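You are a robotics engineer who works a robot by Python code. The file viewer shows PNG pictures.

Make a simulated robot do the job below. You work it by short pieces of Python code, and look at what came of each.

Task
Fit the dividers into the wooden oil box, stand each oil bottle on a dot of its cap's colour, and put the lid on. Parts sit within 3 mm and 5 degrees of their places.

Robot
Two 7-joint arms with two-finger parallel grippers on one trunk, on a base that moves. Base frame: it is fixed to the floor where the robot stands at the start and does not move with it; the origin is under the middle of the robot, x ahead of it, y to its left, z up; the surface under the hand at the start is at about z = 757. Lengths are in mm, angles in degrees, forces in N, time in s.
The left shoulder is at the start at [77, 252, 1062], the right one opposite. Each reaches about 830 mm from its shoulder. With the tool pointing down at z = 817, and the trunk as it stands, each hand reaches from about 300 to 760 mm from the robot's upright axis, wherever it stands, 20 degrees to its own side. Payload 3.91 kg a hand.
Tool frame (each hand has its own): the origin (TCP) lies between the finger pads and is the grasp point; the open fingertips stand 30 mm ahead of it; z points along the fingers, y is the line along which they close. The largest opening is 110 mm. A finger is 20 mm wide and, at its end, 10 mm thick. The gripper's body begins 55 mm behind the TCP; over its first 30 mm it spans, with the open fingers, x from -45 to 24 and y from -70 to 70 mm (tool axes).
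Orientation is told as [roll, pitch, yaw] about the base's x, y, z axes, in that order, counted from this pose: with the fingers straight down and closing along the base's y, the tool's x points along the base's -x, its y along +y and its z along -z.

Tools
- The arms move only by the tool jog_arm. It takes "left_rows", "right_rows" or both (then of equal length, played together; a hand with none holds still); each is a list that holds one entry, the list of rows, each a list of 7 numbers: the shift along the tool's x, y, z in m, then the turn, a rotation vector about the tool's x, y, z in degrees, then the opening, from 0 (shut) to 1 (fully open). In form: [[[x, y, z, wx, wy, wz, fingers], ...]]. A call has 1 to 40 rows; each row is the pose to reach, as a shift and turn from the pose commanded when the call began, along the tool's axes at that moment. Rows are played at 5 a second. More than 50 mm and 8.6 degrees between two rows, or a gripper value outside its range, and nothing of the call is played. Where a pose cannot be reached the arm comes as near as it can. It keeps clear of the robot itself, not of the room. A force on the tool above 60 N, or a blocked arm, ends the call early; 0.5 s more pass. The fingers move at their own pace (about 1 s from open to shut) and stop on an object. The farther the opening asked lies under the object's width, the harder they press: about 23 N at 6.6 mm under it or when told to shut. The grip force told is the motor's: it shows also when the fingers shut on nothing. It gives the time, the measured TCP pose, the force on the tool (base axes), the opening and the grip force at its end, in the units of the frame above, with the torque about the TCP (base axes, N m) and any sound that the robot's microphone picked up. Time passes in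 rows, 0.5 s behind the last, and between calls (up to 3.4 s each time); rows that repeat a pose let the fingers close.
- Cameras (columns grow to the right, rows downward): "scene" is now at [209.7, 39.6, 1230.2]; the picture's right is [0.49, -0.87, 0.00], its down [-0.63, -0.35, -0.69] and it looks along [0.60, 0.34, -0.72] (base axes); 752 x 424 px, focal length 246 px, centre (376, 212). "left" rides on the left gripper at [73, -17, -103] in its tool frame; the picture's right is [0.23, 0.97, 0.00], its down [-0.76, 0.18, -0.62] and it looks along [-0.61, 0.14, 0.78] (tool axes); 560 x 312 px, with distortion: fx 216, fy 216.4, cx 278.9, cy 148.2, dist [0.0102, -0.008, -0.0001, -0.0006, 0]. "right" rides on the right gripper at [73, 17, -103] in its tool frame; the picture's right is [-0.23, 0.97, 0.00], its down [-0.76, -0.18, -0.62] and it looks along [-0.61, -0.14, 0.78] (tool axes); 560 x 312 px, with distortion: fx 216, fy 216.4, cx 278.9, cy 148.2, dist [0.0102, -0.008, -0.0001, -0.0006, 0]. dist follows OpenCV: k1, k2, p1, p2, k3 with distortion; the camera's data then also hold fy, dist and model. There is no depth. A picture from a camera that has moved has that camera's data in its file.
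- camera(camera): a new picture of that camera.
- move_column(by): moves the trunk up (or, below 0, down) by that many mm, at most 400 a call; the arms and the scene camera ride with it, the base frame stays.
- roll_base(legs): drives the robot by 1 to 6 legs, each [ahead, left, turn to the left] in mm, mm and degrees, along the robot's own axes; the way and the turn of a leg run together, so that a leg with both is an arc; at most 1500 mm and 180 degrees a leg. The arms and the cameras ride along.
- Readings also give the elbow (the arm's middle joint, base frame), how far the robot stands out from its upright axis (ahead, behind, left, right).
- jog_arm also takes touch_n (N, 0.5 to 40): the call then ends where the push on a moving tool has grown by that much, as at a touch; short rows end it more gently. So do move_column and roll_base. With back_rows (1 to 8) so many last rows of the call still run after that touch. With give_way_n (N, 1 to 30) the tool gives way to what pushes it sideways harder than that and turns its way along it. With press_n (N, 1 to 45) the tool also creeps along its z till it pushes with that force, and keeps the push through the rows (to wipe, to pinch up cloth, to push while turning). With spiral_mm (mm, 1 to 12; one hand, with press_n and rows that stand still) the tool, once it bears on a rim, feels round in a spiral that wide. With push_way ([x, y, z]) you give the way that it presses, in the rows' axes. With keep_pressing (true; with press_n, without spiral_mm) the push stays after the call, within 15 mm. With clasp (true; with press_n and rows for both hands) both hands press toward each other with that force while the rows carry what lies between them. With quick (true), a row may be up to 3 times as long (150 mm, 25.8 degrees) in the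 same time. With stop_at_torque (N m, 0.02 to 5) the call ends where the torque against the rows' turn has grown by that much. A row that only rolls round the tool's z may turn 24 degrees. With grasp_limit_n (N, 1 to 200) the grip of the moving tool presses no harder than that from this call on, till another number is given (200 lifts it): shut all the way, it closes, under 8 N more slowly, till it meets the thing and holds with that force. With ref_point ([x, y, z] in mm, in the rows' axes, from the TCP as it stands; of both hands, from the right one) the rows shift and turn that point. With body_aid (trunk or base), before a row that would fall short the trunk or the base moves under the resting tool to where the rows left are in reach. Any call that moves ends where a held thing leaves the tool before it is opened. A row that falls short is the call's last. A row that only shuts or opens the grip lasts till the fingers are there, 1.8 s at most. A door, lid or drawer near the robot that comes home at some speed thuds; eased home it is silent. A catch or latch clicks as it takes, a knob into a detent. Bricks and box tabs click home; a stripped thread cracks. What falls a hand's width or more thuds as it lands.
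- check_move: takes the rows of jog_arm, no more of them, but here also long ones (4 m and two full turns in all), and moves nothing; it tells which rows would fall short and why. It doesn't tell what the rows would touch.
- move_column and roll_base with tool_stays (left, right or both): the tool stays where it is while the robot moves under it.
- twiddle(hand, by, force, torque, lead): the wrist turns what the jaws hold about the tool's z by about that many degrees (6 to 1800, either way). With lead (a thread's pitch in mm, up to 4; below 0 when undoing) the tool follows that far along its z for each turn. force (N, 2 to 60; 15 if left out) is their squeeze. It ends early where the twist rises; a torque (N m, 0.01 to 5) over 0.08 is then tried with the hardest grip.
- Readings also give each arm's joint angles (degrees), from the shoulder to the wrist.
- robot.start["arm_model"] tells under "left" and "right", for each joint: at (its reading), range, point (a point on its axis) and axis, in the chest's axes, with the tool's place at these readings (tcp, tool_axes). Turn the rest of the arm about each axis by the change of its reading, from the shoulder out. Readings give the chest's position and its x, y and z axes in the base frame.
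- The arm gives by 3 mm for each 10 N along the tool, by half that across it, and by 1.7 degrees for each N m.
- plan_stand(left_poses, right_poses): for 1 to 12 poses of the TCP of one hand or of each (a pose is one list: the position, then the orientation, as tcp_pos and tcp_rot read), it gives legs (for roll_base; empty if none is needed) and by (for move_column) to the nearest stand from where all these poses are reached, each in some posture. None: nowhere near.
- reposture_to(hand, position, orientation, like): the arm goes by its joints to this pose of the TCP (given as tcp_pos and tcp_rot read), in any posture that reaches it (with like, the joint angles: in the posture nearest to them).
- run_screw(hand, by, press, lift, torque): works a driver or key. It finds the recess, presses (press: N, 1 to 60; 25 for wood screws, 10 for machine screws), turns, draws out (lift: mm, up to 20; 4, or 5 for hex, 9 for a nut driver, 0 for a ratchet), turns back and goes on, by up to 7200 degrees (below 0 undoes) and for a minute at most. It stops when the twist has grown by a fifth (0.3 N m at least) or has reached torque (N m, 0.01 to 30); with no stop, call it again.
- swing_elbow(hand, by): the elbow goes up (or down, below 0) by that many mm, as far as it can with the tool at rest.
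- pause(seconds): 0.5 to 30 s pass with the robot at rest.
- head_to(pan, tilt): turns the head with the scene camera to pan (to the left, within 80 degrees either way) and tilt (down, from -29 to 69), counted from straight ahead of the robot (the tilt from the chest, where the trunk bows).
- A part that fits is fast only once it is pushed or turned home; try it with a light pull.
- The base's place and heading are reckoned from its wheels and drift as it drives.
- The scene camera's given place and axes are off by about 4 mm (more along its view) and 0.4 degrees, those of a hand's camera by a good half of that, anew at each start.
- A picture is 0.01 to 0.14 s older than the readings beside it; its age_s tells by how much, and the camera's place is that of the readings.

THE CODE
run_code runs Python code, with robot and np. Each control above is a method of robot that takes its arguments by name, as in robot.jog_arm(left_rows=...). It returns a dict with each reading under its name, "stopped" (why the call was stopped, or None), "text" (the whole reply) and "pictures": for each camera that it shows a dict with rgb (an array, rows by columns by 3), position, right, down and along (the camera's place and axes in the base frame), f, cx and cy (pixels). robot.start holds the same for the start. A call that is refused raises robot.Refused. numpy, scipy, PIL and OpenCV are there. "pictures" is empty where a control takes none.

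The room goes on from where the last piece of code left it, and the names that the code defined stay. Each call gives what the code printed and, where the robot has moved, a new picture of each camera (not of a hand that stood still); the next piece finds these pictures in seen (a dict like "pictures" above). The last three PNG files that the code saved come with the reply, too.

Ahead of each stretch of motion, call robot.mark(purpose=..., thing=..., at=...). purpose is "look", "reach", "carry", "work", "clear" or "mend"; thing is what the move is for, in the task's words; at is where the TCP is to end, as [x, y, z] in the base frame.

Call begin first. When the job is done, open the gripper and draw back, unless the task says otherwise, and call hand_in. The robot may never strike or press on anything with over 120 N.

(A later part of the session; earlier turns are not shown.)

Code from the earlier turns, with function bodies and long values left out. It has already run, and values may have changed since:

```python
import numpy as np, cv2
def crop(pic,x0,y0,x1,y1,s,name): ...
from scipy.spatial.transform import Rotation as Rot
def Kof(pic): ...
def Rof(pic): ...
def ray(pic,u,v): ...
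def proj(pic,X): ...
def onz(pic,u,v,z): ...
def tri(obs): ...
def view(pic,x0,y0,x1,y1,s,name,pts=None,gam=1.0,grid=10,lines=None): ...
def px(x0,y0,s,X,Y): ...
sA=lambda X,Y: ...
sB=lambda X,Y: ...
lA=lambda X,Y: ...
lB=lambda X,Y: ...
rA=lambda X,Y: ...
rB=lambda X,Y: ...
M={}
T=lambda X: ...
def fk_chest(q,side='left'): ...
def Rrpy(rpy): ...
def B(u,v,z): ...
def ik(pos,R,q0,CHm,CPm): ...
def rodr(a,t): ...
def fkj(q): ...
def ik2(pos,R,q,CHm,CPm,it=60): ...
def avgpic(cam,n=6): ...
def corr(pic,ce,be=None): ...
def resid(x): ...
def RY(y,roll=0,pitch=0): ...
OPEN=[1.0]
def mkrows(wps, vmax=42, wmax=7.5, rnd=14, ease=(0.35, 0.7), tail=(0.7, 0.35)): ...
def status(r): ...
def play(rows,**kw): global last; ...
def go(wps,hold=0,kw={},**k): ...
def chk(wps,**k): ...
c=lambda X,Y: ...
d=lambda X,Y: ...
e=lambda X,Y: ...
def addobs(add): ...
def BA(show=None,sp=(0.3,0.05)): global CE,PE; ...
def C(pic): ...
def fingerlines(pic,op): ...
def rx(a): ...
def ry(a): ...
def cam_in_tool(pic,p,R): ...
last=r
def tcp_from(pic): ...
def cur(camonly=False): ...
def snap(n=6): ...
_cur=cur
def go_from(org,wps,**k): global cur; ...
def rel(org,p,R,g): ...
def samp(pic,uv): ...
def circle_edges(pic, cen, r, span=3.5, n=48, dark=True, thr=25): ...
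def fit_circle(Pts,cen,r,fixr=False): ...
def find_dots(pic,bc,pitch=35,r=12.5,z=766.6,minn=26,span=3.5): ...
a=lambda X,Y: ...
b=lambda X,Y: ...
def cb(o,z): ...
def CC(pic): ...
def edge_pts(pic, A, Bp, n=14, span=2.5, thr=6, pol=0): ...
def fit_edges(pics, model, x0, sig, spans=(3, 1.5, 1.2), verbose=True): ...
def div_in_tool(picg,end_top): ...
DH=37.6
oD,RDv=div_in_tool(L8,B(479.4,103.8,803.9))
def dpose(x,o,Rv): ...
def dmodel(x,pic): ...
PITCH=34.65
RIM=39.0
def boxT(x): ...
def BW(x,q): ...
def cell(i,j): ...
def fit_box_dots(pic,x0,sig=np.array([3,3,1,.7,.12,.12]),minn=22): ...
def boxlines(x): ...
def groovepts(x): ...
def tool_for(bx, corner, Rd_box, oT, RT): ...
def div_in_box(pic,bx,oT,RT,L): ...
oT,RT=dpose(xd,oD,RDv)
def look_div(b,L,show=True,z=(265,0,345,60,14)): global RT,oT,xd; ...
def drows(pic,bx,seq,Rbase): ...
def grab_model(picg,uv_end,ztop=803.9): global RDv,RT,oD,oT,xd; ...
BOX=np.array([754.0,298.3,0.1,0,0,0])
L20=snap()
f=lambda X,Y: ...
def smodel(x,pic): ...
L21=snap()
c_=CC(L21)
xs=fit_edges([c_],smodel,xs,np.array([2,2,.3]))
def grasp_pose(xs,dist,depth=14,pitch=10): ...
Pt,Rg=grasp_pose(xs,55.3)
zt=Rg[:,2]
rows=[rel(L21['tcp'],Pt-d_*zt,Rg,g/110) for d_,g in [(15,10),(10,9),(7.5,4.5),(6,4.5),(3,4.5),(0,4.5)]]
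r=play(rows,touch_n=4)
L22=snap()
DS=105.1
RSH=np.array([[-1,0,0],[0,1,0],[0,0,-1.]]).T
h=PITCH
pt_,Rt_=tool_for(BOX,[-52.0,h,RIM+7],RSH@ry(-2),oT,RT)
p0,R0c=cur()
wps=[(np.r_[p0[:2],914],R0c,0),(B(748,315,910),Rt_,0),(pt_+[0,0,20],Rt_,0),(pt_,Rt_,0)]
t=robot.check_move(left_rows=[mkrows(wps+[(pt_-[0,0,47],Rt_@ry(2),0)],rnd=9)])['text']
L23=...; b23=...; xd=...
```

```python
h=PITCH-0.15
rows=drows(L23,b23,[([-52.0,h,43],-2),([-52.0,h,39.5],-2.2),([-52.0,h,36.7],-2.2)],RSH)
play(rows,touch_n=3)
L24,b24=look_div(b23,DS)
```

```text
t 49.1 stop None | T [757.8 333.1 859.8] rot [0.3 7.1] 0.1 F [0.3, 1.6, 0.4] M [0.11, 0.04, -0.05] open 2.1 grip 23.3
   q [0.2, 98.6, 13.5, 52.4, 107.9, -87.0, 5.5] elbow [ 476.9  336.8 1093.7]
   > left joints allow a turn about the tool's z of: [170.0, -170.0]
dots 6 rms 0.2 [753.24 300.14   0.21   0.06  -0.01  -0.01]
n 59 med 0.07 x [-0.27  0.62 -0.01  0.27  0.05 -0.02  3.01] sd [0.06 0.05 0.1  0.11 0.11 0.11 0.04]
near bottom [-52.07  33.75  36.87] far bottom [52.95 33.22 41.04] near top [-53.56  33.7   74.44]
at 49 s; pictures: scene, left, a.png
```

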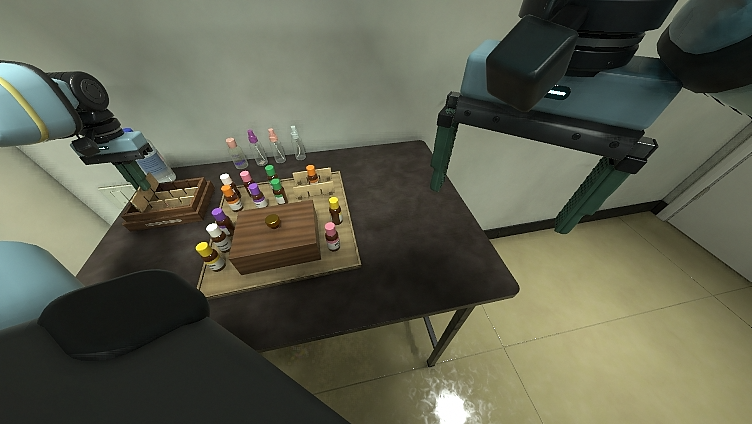

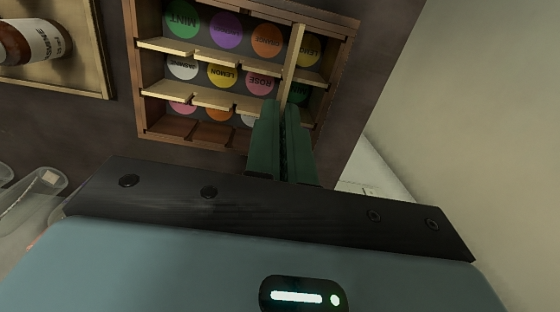

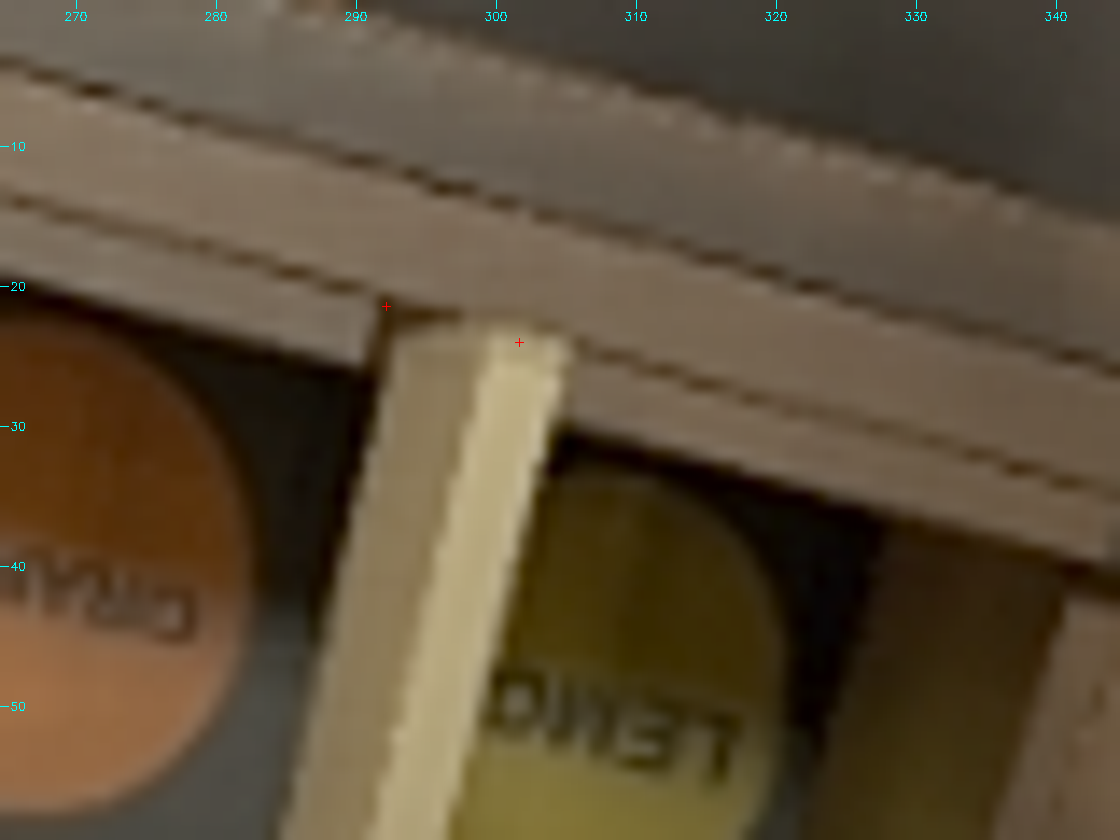

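```python
h=PITCH
rows=drows(L24,b24,[([-52.7,h,36.7],-2.1),([-53.1,h,36.3],-1.2),([-53.1,h,35.3],-0.3),([-53,h,32.5],0),([-52.8,h,28],0)]+[([-52.6,h,z_],0) for z_ in (23.5,19,14,9,4.5,1,-1.5)],RSH)
play(rows,touch_n=6)
L25,b25=look_div(b24,DS)
```

```text
t 52.0 stop None | T [760.6 333.  821.2] rot [0.2 9.7] 0.4 F [1.1, 0.4, 4.7] M [0.04, -0.02, -0.02] open 2.1 grip 23.1
   q [-20.7, 103.3, 18.1, 46.0, 121.7, -81.1, 0.6] elbow [ 496.   308.  1087.8]
   > left joints allow a turn about the tool's z of: [170.0, -180.0]
dots 7 rms 0.36 [752.19 299.18   0.27  -0.75  -0.    -0.02]
n 49 med 0.06 x [-1.35  0.64 -0.01  0.18  0.03  0.05  3.02] sd [0.06 0.05 0.1  0.13 0.1  0.12 0.04]
near bottom [-51.5   34.55   0.12] far bottom [53.6  34.49 -0.17] near top [-51.4   34.5   37.72]
at 52 s; pictures: scene, left, a.png
```

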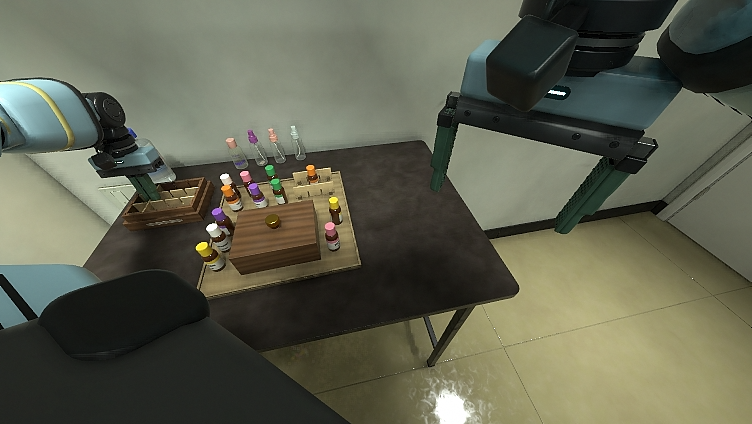

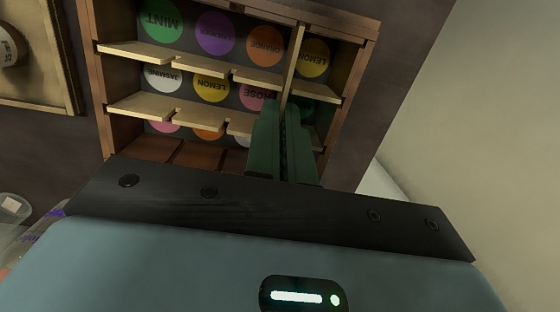

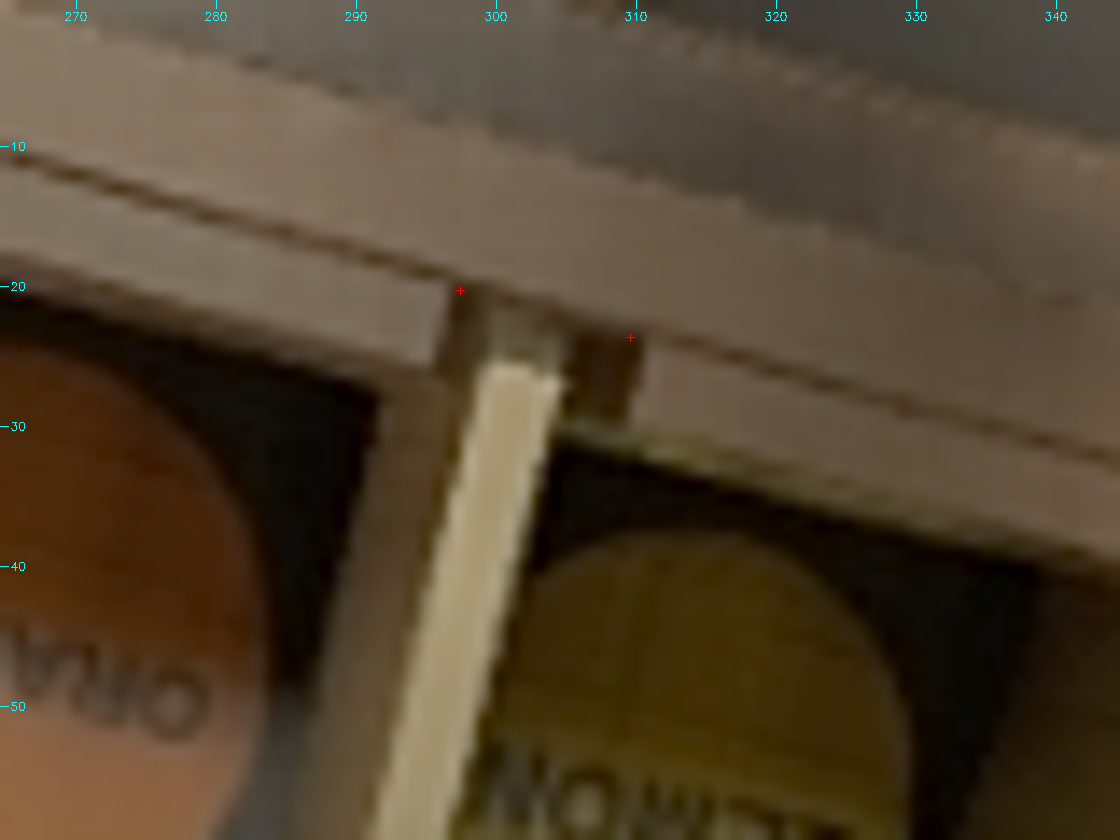

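```python
BOX=np.array([752.6,299.8,0.25,0,0,0])
robot.mark(purpose="clear",thing="first short divider",at=(cur()[0]+[0,0,45]).tolist())
play([[0,0,0,0,0,0,11/110]]*2)
xs=np.array([715.0,-17.8,-88.3]); Pt,Rg=grasp_pose(xs,19,16)
p0,R0c=cur()
wps=[(p0+[0,0,45],R0c,11/110),(B(752,295,897),RY(-8)@ry(10),11/110),(Pt+[0,0,82],Rg,11/110),(Pt+[0,0,28],Rg,11/110)]
chk(wps,rnd=10)
robot.mark(purpose="reach",thing="second short divider",at=Pt.tolist())
go(wps,rnd=10,tail=(0.7,0.4,0.2))
L26=snap(); c_=CC(L26)
def smodel(x,pic):
    o=B(x[0],x[1],803.9); R=RY(x[2]); W=lambda q:o+R@np.array(q,float); h=1.5
    return [(W([-2,h,0]),W([-SL,h,0]),16),(W([-2,-h,0]),W([-SL*.7,-h,0]),12),(W([0,-h+.7,0]),W([0,h-.7,0]),4)]
SL=45
xs=fit_edges([c_],smodel,xs,np.array([2,2,.3])); print(T(L26['tcp'][0]),T(Pt))
view(c_,220,20,380,180,6,'a.png',gam=0.7,lines=[s_[:2] for s_ in smodel(xs,c_)])
```

```text
t 53.2 stop None | T [760.5 333.  821.3] rot [0.3 9.6] 0.2 F [-0.2, -0.7, -0.5] M [-0.04, -0.02, -0.02] open 10.7 grip 0.1
   q [-20.1, 103.1, 18.0, 46.3, 121.3, -81.1, 0.7] elbow [ 493.6  309.4 1089.9]
   > left joints allow a turn about the tool's z of: [170.0, -180.0]
17 every row is in reach
t 57.0 stop None | T [717.3 -43.  843.7] rot [ 0.  10.1] -88.2 F [-0.2, 0.3, 0.3] M [0.02, -0.02, -0.03] open 10.7 grip 0.0
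   q [-29.7, 134.4, 34.7, 76.9, 113.8, -72.2, -30.0] elbow [ 540.   141.5 1151.5]
   > left joints allow a turn about the tool's z of: [140.0, -210.0]
n 26 med 0.06 x [716.07 -17.84 -88.51] sd [0.08 0.08 0.27]
[717.9 -43.1 845. ] [715.2 -40.6 817.6]
at 57 s; pictures: scene, left, a.png
```

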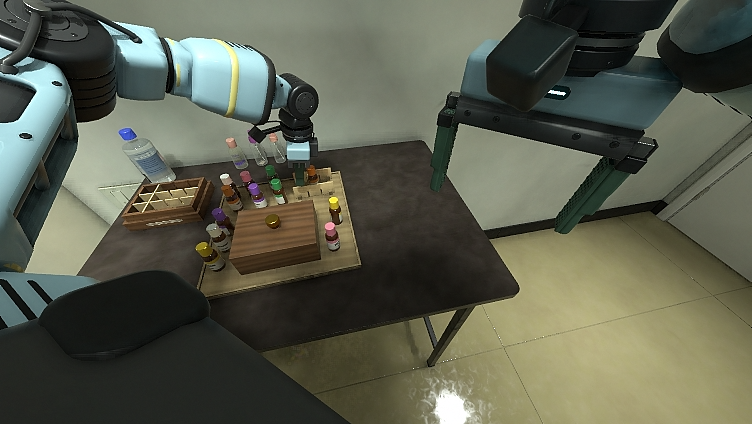

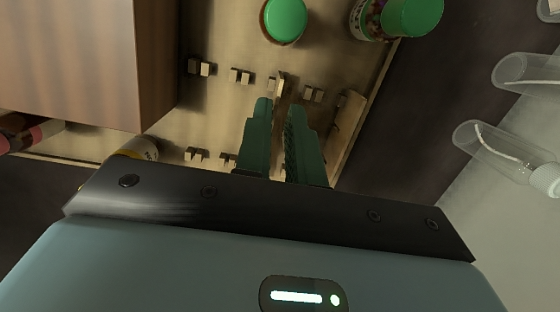

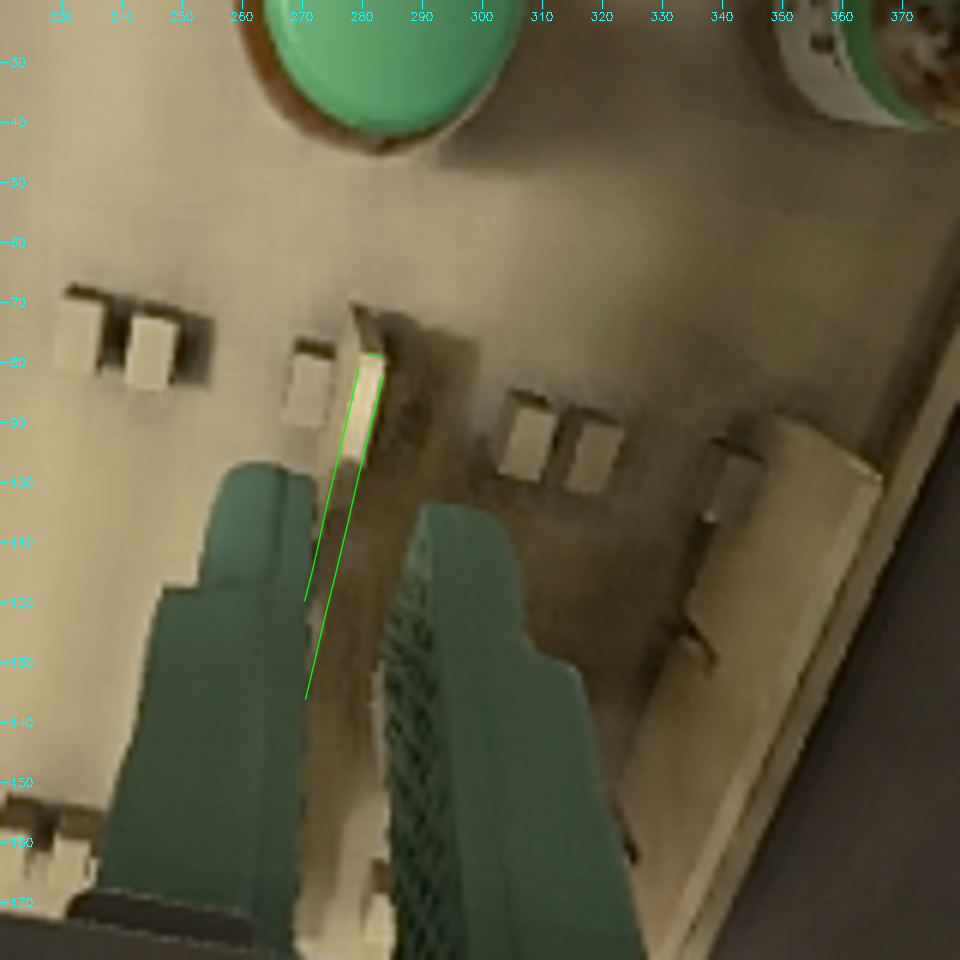

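```python
CMD=[cur()]; LOG=[]
def play(rows,**kw):
    global last
    r=robot.jog_arm(left_rows=[rows],**kw); last=r; OPEN[0]=rows[-1][6]; status(r)
    p,R=CMD[0]; w=np.array(rows[-1]); CMD[0]=(p+R@w[:3]*1000,R@Rot.from_rotvec(np.radians(w[3:6])).as_matrix())
    pm,Rm=_cur()
    if r['stopped'] is not None or 'out of reach' in r['text']: CMD[0]=(pm,Rm); LOG.append(None)
    else:
        e=np.r_[T(pm-CMD[0][0]),np.degrees(Rot.from_matrix(Rm@CMD[0][1].T).as_rotvec())]; LOG.append(e); print('   meas-cmd',np.round(e,1))
    return r
xs[2]=-88.3
Pt,Rg=grasp_pose(xs,19,16); print(T(Pt))
rows=go_from(L26['tcp'],[(Pt,Rg,11/110)],vmax=12); rows+=[rows[-1][:6]+[0]]*2
play(rows)
L27=snap(); view(CC(L27),240,50,330,150,10,'a.png',gam=0.7); print(T(L27['tcp'][0]))
```

```text
[716.2 -40.7 817.6]
t 59.0 stop None | T [716.2 -36.  817. ] rot [-0.1  9.7] -88.3 F [-1.0, -1.1, 0.2] M [0.0, 0.06, -0.09] open 1.9 grip 22.8
   q [-32.3, 133.6, 34.4, 77.4, 112.9, -68.9, -29.9] elbow [ 543.5  145.2 1142.7]
   > left joints allow a turn about the tool's z of: [140.0, -210.0]
   meas-cmd [ 0.1  4.5  0.4 -0.2  0.  -0. ]
[715.8 -36.3 817.5]
at 59 s; pictures: scene, left, a.png
```

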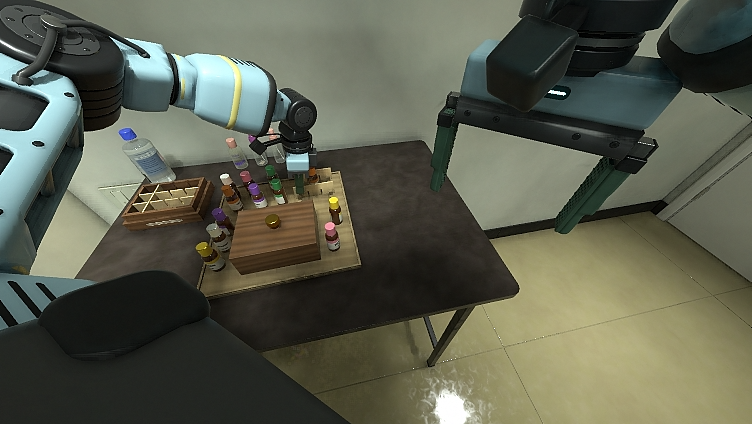

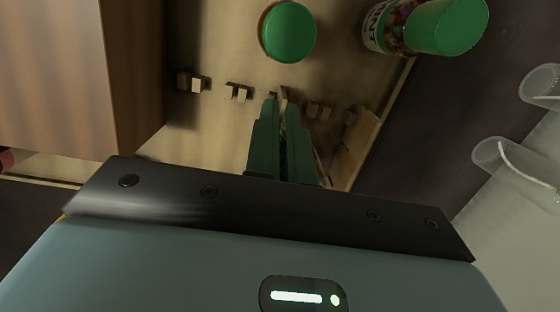

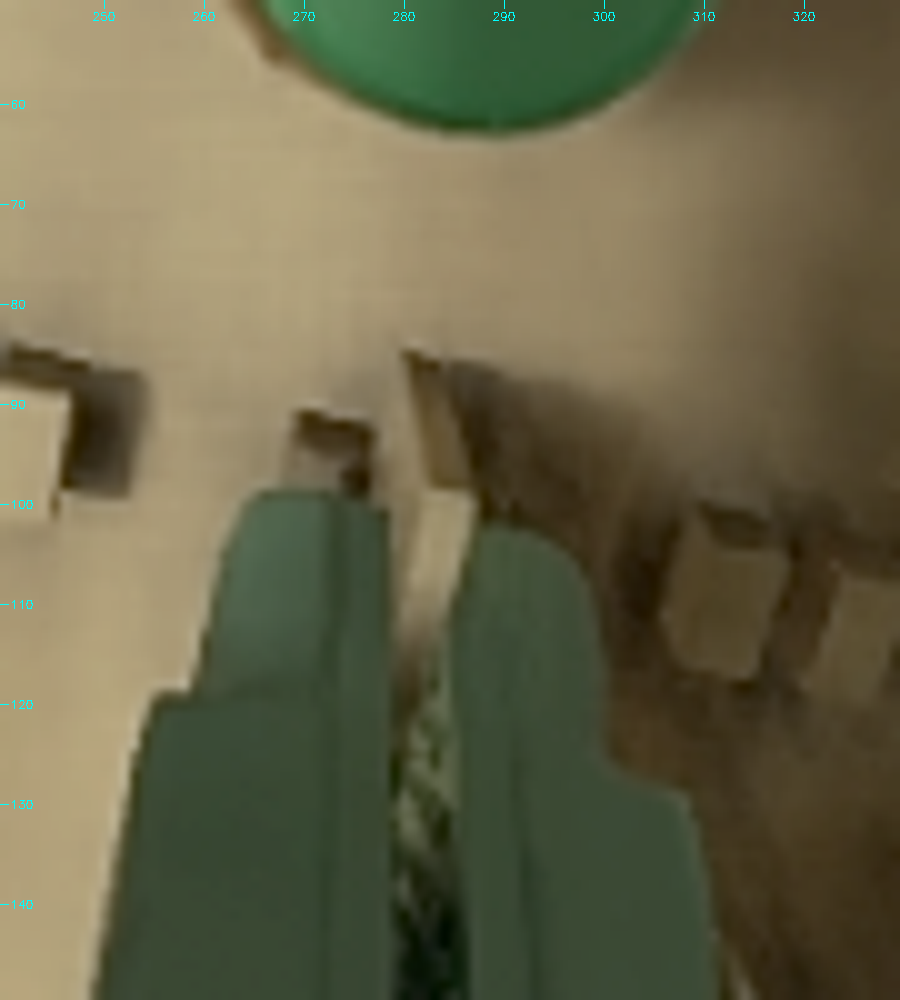

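```python
grab_model(L27,px(240,50,10,448,488))
c_=CC(L27); p,R=L27['tcp']
print('top end',T(onz(c_,*px(240,50,10,448,488),803.9)),'bottom',T(onz(c_,*px(240,50,10,401,348),766.3)))
for q in [(10,0,30),(-10,0,30),(10,0,0)]: print(q,np.round(RT.T@(np.array(q)-oT),1))
# where the fingertip's corner really is in this picture
for X,Y in [(385,508),(335,495),(480,525)]:
    o,d_=ray(c_,*px(240,50,10,X,Y)); o=R.T@(o-p); d_=R.T@d_; print(np.round(o+d_*(30-o[2])/d_[2],1))
```

```text
[16.62707195  0.         16.54124015]
top end [715.6 -17.2 803.9] bottom [714.4 -17.7 766.3]
(10, 0, 30) [-4.3 -0.5 14.4]
(-10, 0, 30) [-24.   -0.5  17.7]
(10, 0, 0) [ -9.3  -0.5 -15.2]
[ 8.1 -1.6 30. ]
[ 8.2 -5.1 30. ]
[ 8.3  5.  30. ]
at 59 s; pictures: none, as the robot has not moved
```

```python
dmodel1=dmodel
def dmodel2(x,pic):
    o,Rv=dpose(x,oD,RDv); p,R=pic['tcp']; W=lambda q:p+R@(o+Rv@np.array(q,float)); h=x[6]/2
    return [(W([0,-h+.8,0]),W([0,h-.8,0]),4),(W([0,-h+.8,DH]),W([0,h-.8,DH]),4),(W([0,-h,5]),W([0,-h,DH-5]),8),(W([0,h,5]),W([0,h,DH-5]),8),(W([-2,-h,DH]),W([-14,-h,DH]),8),(W([-1.5,-h,0]),W([-7,-h,0]),4)]
dmodel=dmodel2
xd=np.array([0,.55,0,.25,0,-.06,3.0]); oT,RT=dpose(xd,oD,RDv)
h=0.
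pt_,Rt_=tool_for(BOX,[-52.0,h,RIM+7],RSH@ry(-2),oT,RT)
p0,R0c=cur()
wps=[(np.r_[p0[:2],912],R0c,0),(B(715,283,908),Rt_,0),(pt_+[0,0,20],Rt_,0),(pt_,Rt_,0)]
t=robot.check_move(left_rows=[mkrows(wps+[(pt_-[0,0,47],Rt_@ry(2),0)],rnd=9)])['text']; print(t)
if 'every row' in t:
    robot.mark(purpose="carry",thing="second short divider",at=(pt_-[0,0,46]).tolist())
    go(wps,rnd=9,tail=(0.7,0.4,0.2))
    pic=snap(); xd=fit_edges([CC(pic)],dmodel,xd,np.array([1,.3,.5,.3,.2,.05,.05]),spans=(2,1.5,1.2))
    L28,b28=look_div(BOX,DS,z=(250,65,320,125,14))
    view(CC(L28),250,65,320,125,14,'b.png',gam=0.7,lines=[s_[:2] for s_ in dmodel(xd,L28)],pts=groovepts(b28))
```

```text
every row is in reach
t 63.0 stop None | T [717.4 298.6 861.6] rot [0.2 7.7] 0.4 F [1.2, 0.2, 0.4] M [0.01, 0.01, 0.01] open 1.9 grip 23.3
   q [12.9, 79.6, 32.9, 72.6, 79.0, -106.5, 19.1] elbow [ 445.3  364.4 1009.5]
   > left joints allow a turn about the tool's z of: [190.0, -150.0]
   meas-cmd [-0.8  3.7 -2.8 -0.3  0.   0.1]
n 40 med 0.05 x [-0.16  0.61  0.    0.31 -0.31 -0.06  3.  ] sd [0.15 0.09 0.48 0.16 0.2  0.05 0.04]
dots 3 rms 0.15 [752.7  298.77   0.39   0.08  -0.    -0.  ]
n 40 med 0.03 x [-0.15  0.62  0.01  0.34 -0.33 -0.08  3.01] sd [0.07 0.07 0.1  0.16 0.09 0.2  0.04]
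near bottom [-53.4   -0.51  44.67] far bottom [51.62 -0.42 48.95] near top [-54.93  -0.39  82.23]
at 63 s; pictures: scene, left, a.png, b.png
```

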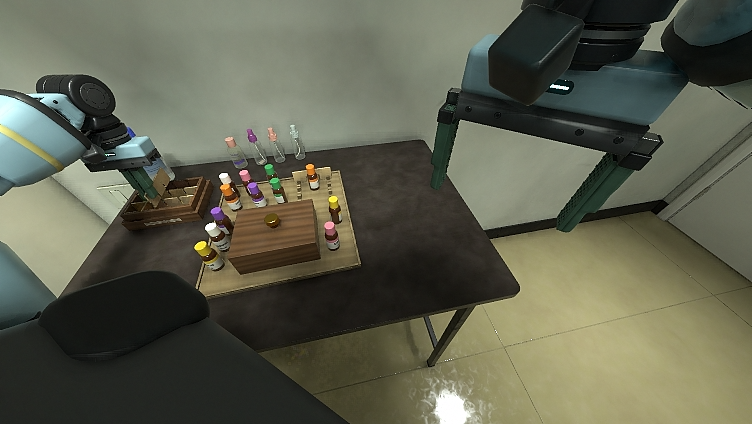

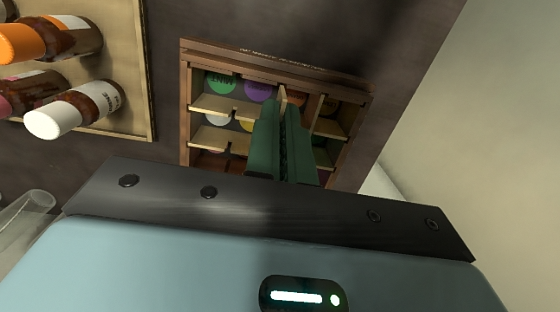

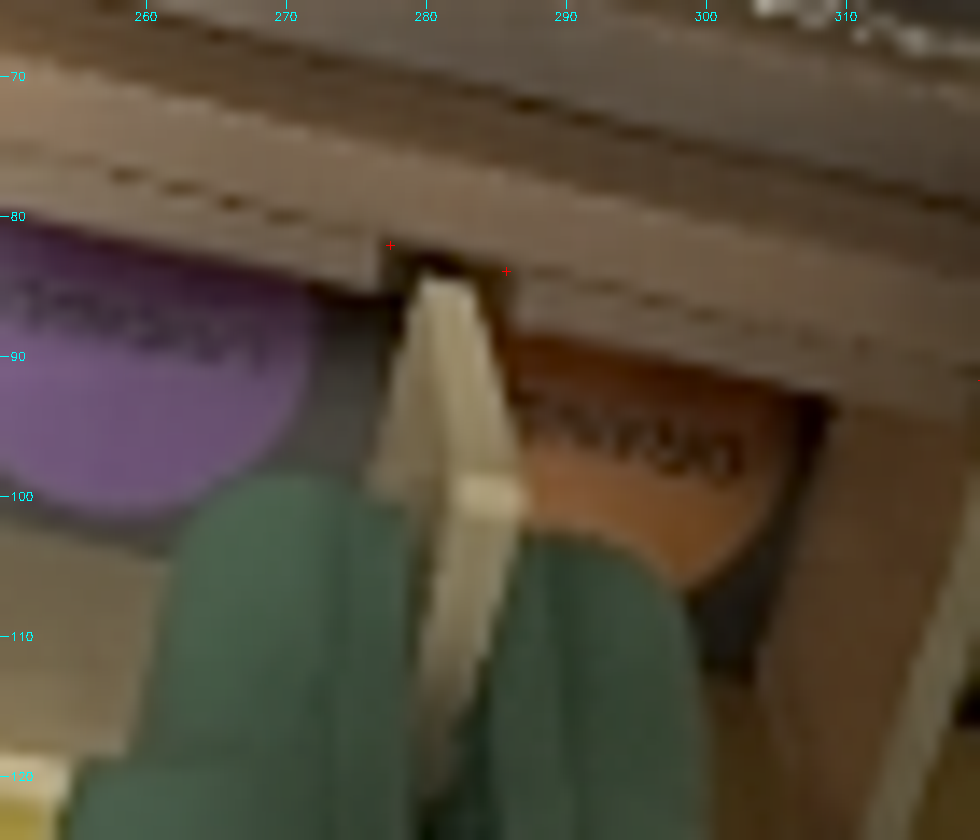

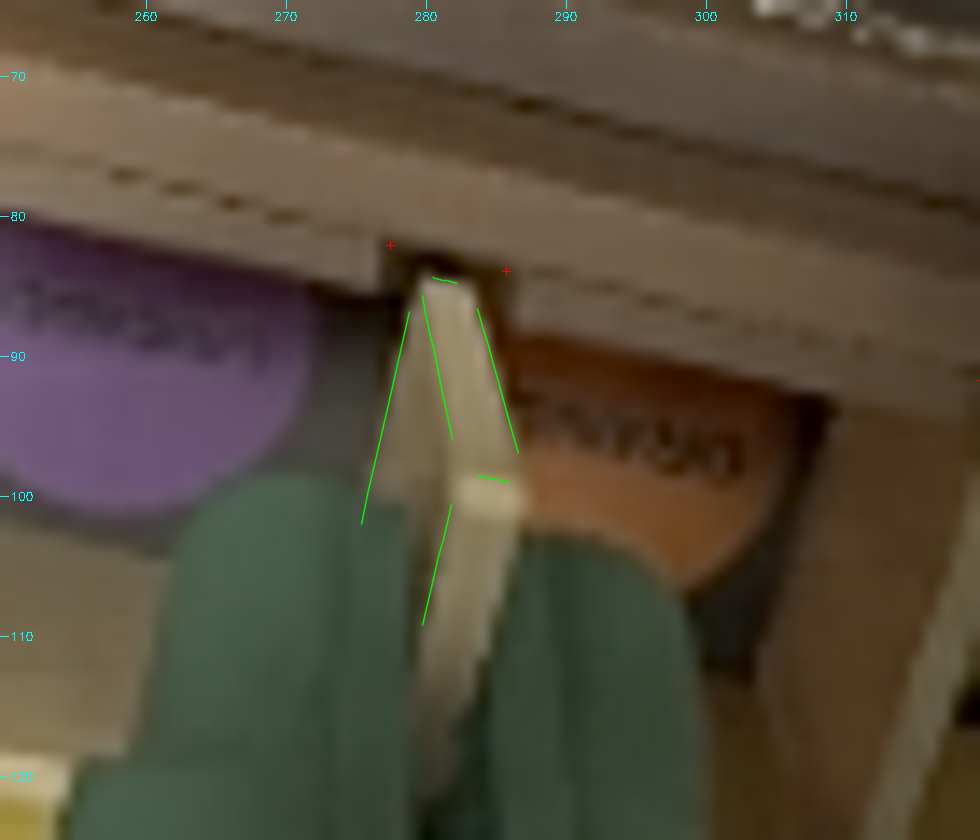

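```python
h=-0.1
rows=drows(L28,b28,[([-52.0,h,42.5],-2.2),([-52.0,h,39.5],-2.2),([-52.0,h,36.7],-2.2)],RSH)
play(rows,touch_n=3)
L29,b29=look_div(b28,DS,z=(250,65,320,125,14))
```

```text
t 64.0 stop None | T [719.2 298.6 855. ] rot [0.2 7.6] 0.4 F [-0.7, 0.4, -0.9] M [-0.02, -0.02, 0.0] open 1.9 grip 23.2
   q [13.0, 79.8, 31.1, 71.8, 79.6, -105.0, 18.8] elbow [ 445.9  366.2 1006.3]
   > left joints allow a turn about the tool's z of: [190.0, -150.0]
   meas-cmd [-0.6  4.  -1.3 -0.4 -0.2  0.2]
dots 3 rms 0.23 [752.57 299.47   0.34   0.24  -0.01  -0.  ]
n 40 med 0.04 x [-0.14  0.63  0.01  0.34 -0.34 -0.1   3.01] sd [0.07 0.07 0.1  0.16 0.09 0.2  0.04]
near bottom [-51.62   0.09  38.21] far bottom [53.39  0.19 42.48] near top [-53.15   0.17  75.78]
at 64 s; pictures: scene, left, a.png
```

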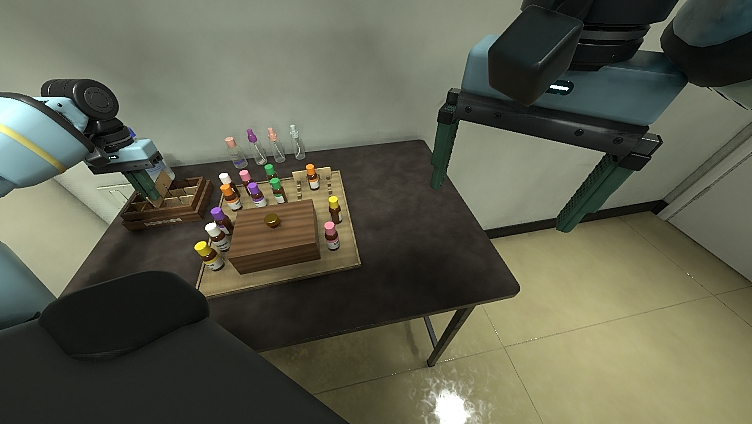

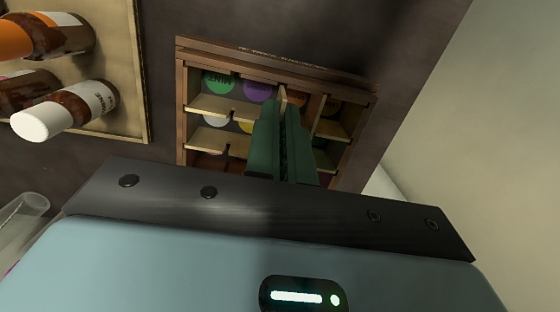

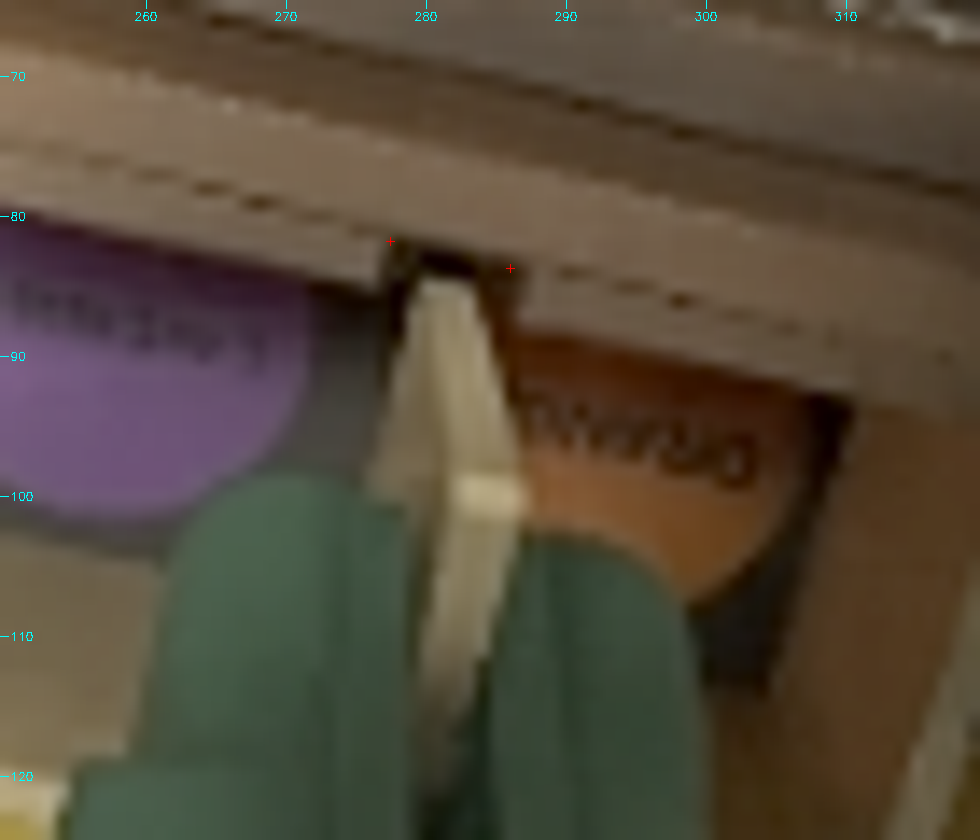

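```python
h=0.
rows=drows(L29,b29,[([-51.9,h,36.3],-2.3),([-52.8,h,35.8],-2.1),([-53.1,h,35.4],-1.2),([-53.1,h,34.5],-0.3),([-53,h,32],0),([-52.8,h,28],0)]+[([-52.6,h,z_],0) for z_ in (23.5,19,14,9,4.5,1,-1.5)],RSH)
play(rows,touch_n=6)
L30,b30=look_div(b29,DS,z=(230,55,340,135,10))
```

```text
t 66.9 stop None | T [719.  296.2 816.2] rot [0.8 9.8] 0.5 F [-3.0, 1.6, 4.7] M [0.02, -0.03, 0.05] open 1.9 grip 23.1
   q [14.3, 83.8, 16.1, 68.1, 87.6, -95.7, 18.2] elbow [ 453.6  361.  1027.1]
   > left joints allow a turn about the tool's z of: [190.0, -150.0]
   meas-cmd [-1.5  2.3 -0.4  0.  -0.2  0.2]
few dots 1
n 15 med 0.03 x [-0.23  0.65  0.01  0.34 -0.34 -0.11  3.01] sd [0.09 0.09 0.1  0.3  0.1  0.2  0.05]
near bottom [-52.9   -0.38  -1.33] far bottom [52.2  -0.26 -1.21] near top [-52.94  -0.59  36.27]
at 67 s; pictures: scene, left, a.png
```

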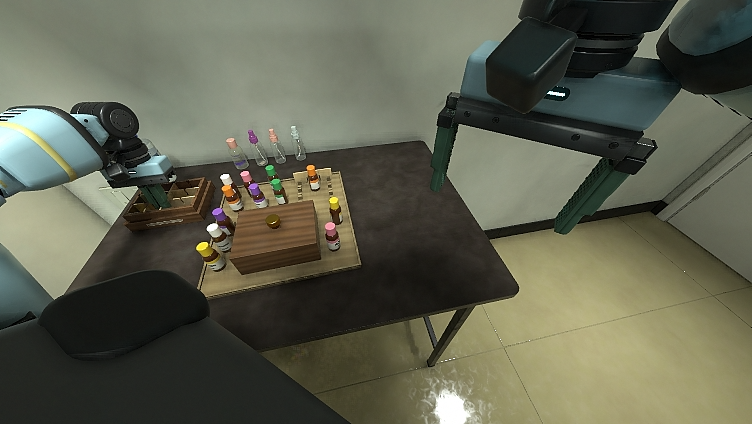

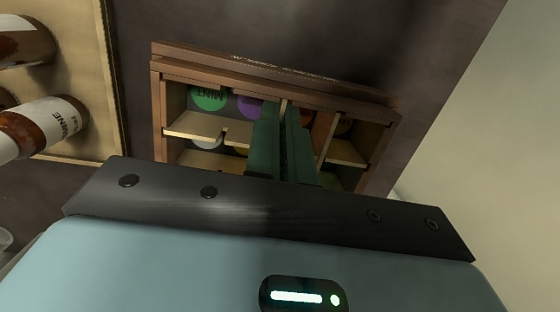

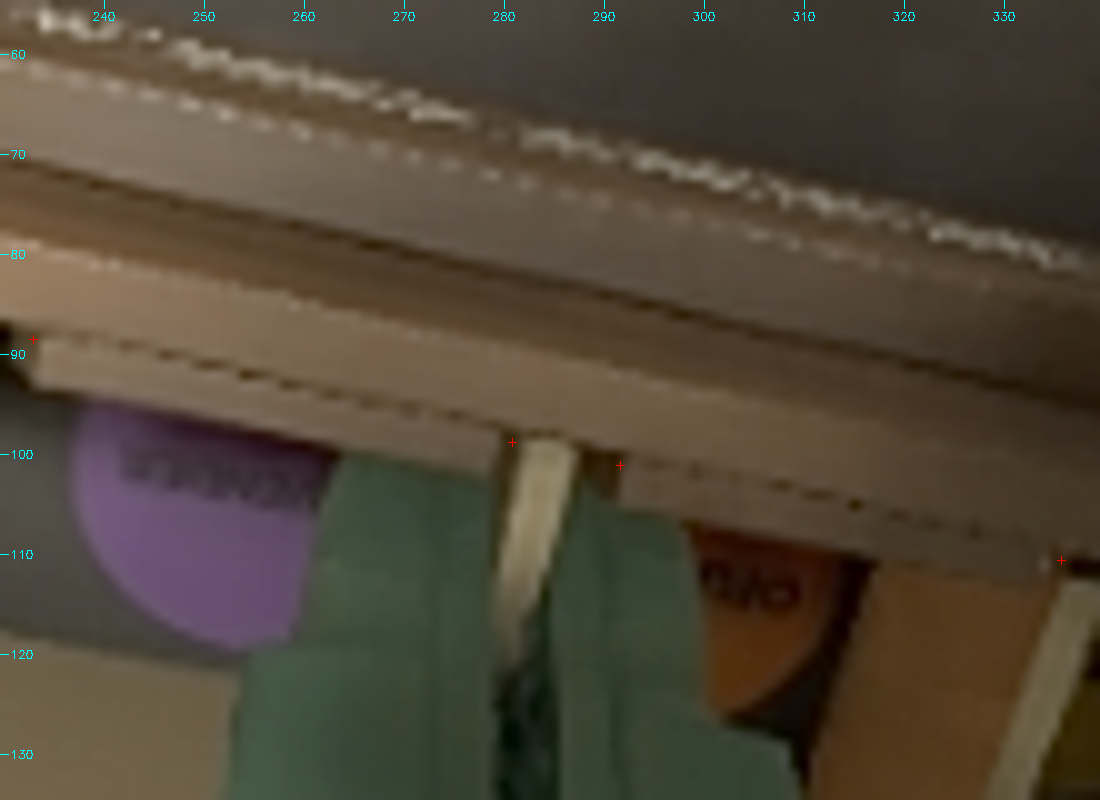

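```python
robot.mark(purpose="clear",thing="second short divider",at=(cur()[0]+[0,0,45]).tolist())
play([[0,0,0,0,0,0,10/110]]*2)
xs=np.array([778.8,-16.5,-87.6]); Pt,Rg=grasp_pose(xs,52.5,15,8)
p0,R0c=cur()
wps=[(p0+[0,0,45],R0c,10/110),(B(722,262,897),RY(-8)@ry(10),10/110),(Pt+[0,0,80],Rg,10/110),(Pt+[0,0,57],Rg,10/110)]
t=robot.check_move(left_rows=[mkrows(wps+[(Pt,Rg,0.1)],rnd=10)])['text']; print(t)
if 'every row' in t:
    robot.mark(purpose="reach",thing="third short divider",at=Pt.tolist())
    go(wps,rnd=10,tail=(0.7,0.4,0.2))
    L31=snap(); c_=CC(L31); SL=80
    xs=fit_edges([c_],smodel,xs,np.array([2,2,.5])); print(T(L31['tcp'][0]),T(Pt))
    view(c_,200,0,380,180,6,'a.png',gam=0.7,lines=[s_[:2] for s_ in smodel(xs,c_)],pts=[M['O2']])
```

```text
t 68.1 stop None | T [719.9 296.9 816.3] rot [0.8 9.8] 0.5 F [0.2, 0.5, -0.3] M [-0.02, 0.02, 0.0] open 9.8 grip 0.2
   q [14.1, 83.4, 16.8, 68.2, 87.1, -96.0, 18.2] elbow [ 452.7  357.3 1024. ]
   > left joints allow a turn about the tool's z of: [190.0, -150.0]
   meas-cmd [-0.8  2.4 -0.6  0.1 -0.2  0.2]
every row is in reach
t 72.0 stop None | T [779.6 -73.3 874.4] rot [-0.4  7.7] -87.9 F [0.5, -0.2, -0.2] M [0.03, -0.04, 0.01] open 9.8 grip 0.0
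   q [-40.2, 141.8, 44.9, 49.8, 118.1, -80.7, -43.8] elbow [ 544.5   88.6 1129.4]
   > left joints allow a turn about the tool's z of: [130.0, -220.0]
   meas-cmd [-0.   2.3 -2.  -0.3  0.1 -0.1]
n 27 med 0.06 x [779.98 -16.45 -88.66] sd [0.1  0.16 0.16]
[780.8 -71.2 874.5] [780.6 -72.1 818.7]
at 72 s; pictures: scene, left, a.png
```

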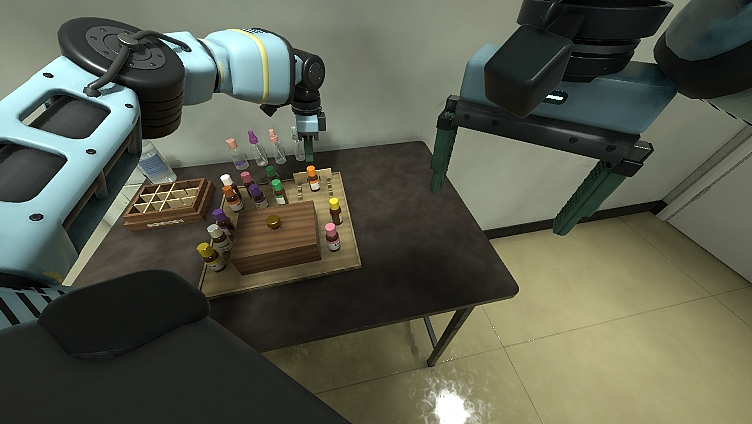

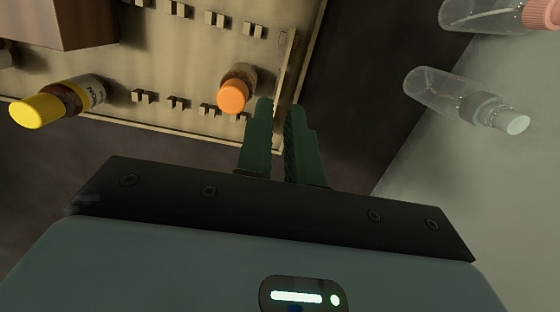

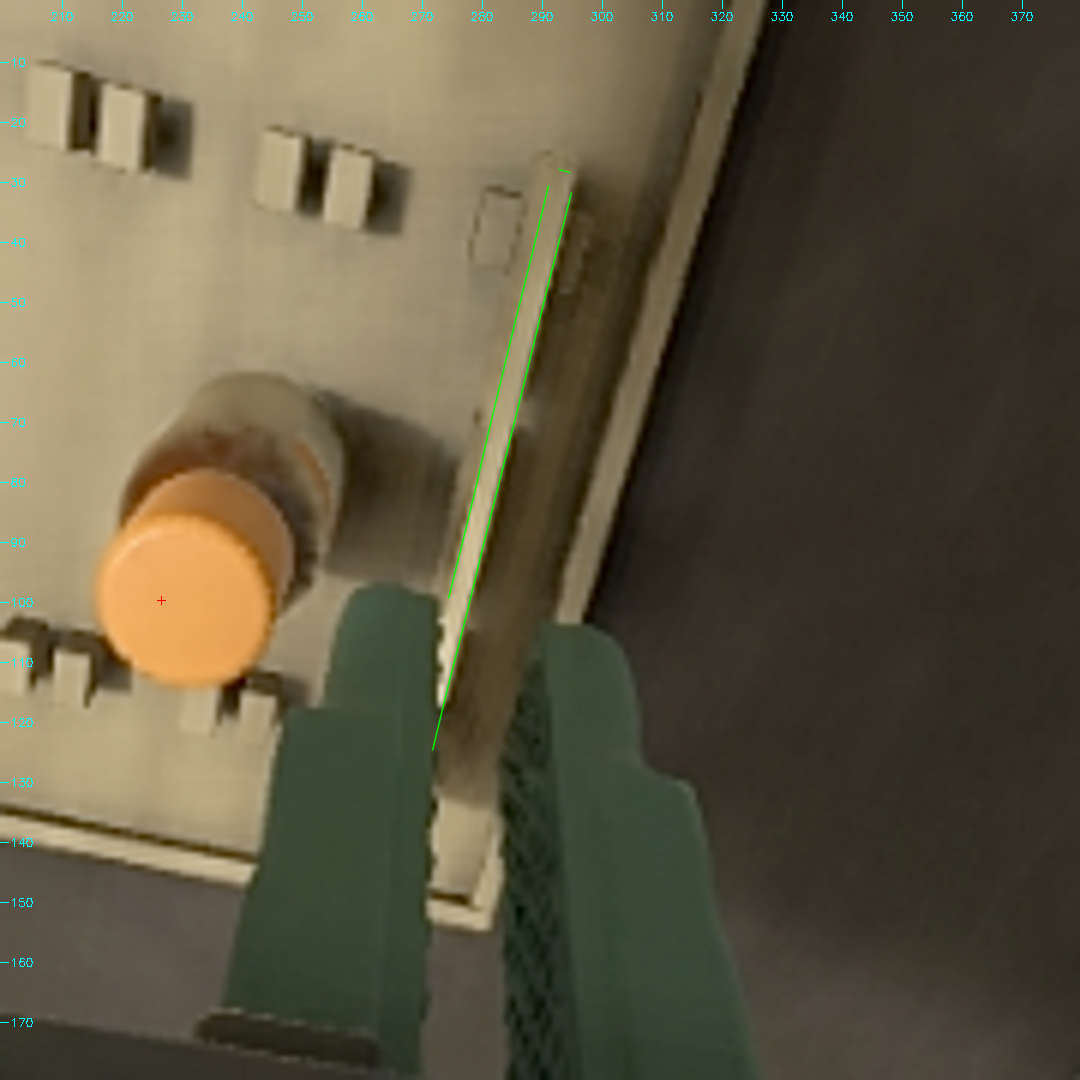

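```python
E_=np.mean([np.zeros(6)]+[e for e in LOG if e is not None],0); print(np.round(E_,2))
CMD[0]=(CMD[0][0]+B(*E_[:3]),Rot.from_rotvec(np.radians(E_[3:])).as_matrix()@CMD[0][1]); LOG=[]
def play(rows,**kw):
    global last
    r=robot.jog_arm(left_rows=[rows],**kw); last=r; OPEN[0]=rows[-1][6]; status(r)
    p,R=CMD[0]; w=np.array(rows[-1]); CMD[0]=(p+R@w[:3]*1000,R@Rot.from_rotvec(np.radians(w[3:6])).as_matrix())
    pm,Rm=_cur()
    if r['stopped'] is not None or 'out of reach' in r['text']: CMD[0]=(pm,Rm); LOG.append(None)
    else:
        dr=Rot.from_matrix(Rm@CMD[0][1].T).as_rotvec(); e=np.r_[T(pm-CMD[0][0]),np.degrees(dr)]; LOG.append(e); print('   meas-cmd',np.round(e,1))
        if np.linalg.norm(r['left_wrist_force'])<2.5 and np.linalg.norm(w[:3])>0.004:
            CMD[0]=(CMD[0][0]+0.15*(pm-CMD[0][0]),Rot.from_rotvec(0.15*dr).as_matrix()@CMD[0][1])
    return r
def origin(pic,k=0.5):
    pm,Rm=_cur(); dr=Rot.from_matrix(Rm@CMD[0][1].T).as_rotvec()
    return pic['tcp'][0]-k*(pm-CMD[0][0]),Rot.from_rotvec(-k*dr).as_matrix()@pic['tcp'][1]
def go(wps,hold=0,kw={},**k):
    rows=go_from(CMD[0],wps,**k); rows+=[rows[-1]]*hold; return play(rows,**kw)
Pt,Rg=grasp_pose(xs,52.5,15,8); Pt=Pt+B(0.4,0,0); print(T(Pt))
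robot.mark(purpose="reach",thing="third short divider",at=Pt.tolist())
r=play(go_from(origin(L31),[(Pt,Rg,10/110)],vmax=12),touch_n=4)
if r['stopped'] is None: play([[0,0,0,0,0,0,0]]*1)
L32=snap(); view(CC(L32),220,0,350,180,6,'a.png',gam=0.7); print(T(L32['tcp'][0]))
```

```text
[-0.51  2.74 -0.96 -0.15 -0.07  0.09]
[781.2 -72.1 818.7]
t 74.7 stop None | T [781.7 -73.8 819.6] rot [0.2 8. ] -88.5 F [-0.2, -0.9, -0.3] M [0.02, -0.03, 0.01] open 9.8 grip 0.1
   q [-46.2, 142.5, 45.1, 48.7, 117.6, -75.1, -44.0] elbow [ 547.8   81.9 1097. ]
   > left joints allow a turn about the tool's z of: [130.0, -220.0]
   meas-cmd [ 1.2 -0.7  0.5  0.  -0.1  0. ]
t 75.2 stop None | T [781.3 -74.  819.7] rot [0. 8.] -88.6 F [-0.8, 0.1, 0.1] M [-0.04, 0.01, -0.01] open 2.1 grip 23.0
   q [-46.2, 142.5, 45.1, 48.7, 117.6, -75.2, -44.1] elbow [ 547.8   81.9 1097. ]
   > left joints allow a turn about the tool's z of: [130.0, -220.0]
   meas-cmd [ 0.6 -0.8  0.5 -0.   0.  -0. ]
[781.1 -73.6 819.8]
at 75 s; pictures: scene, left, a.png
```

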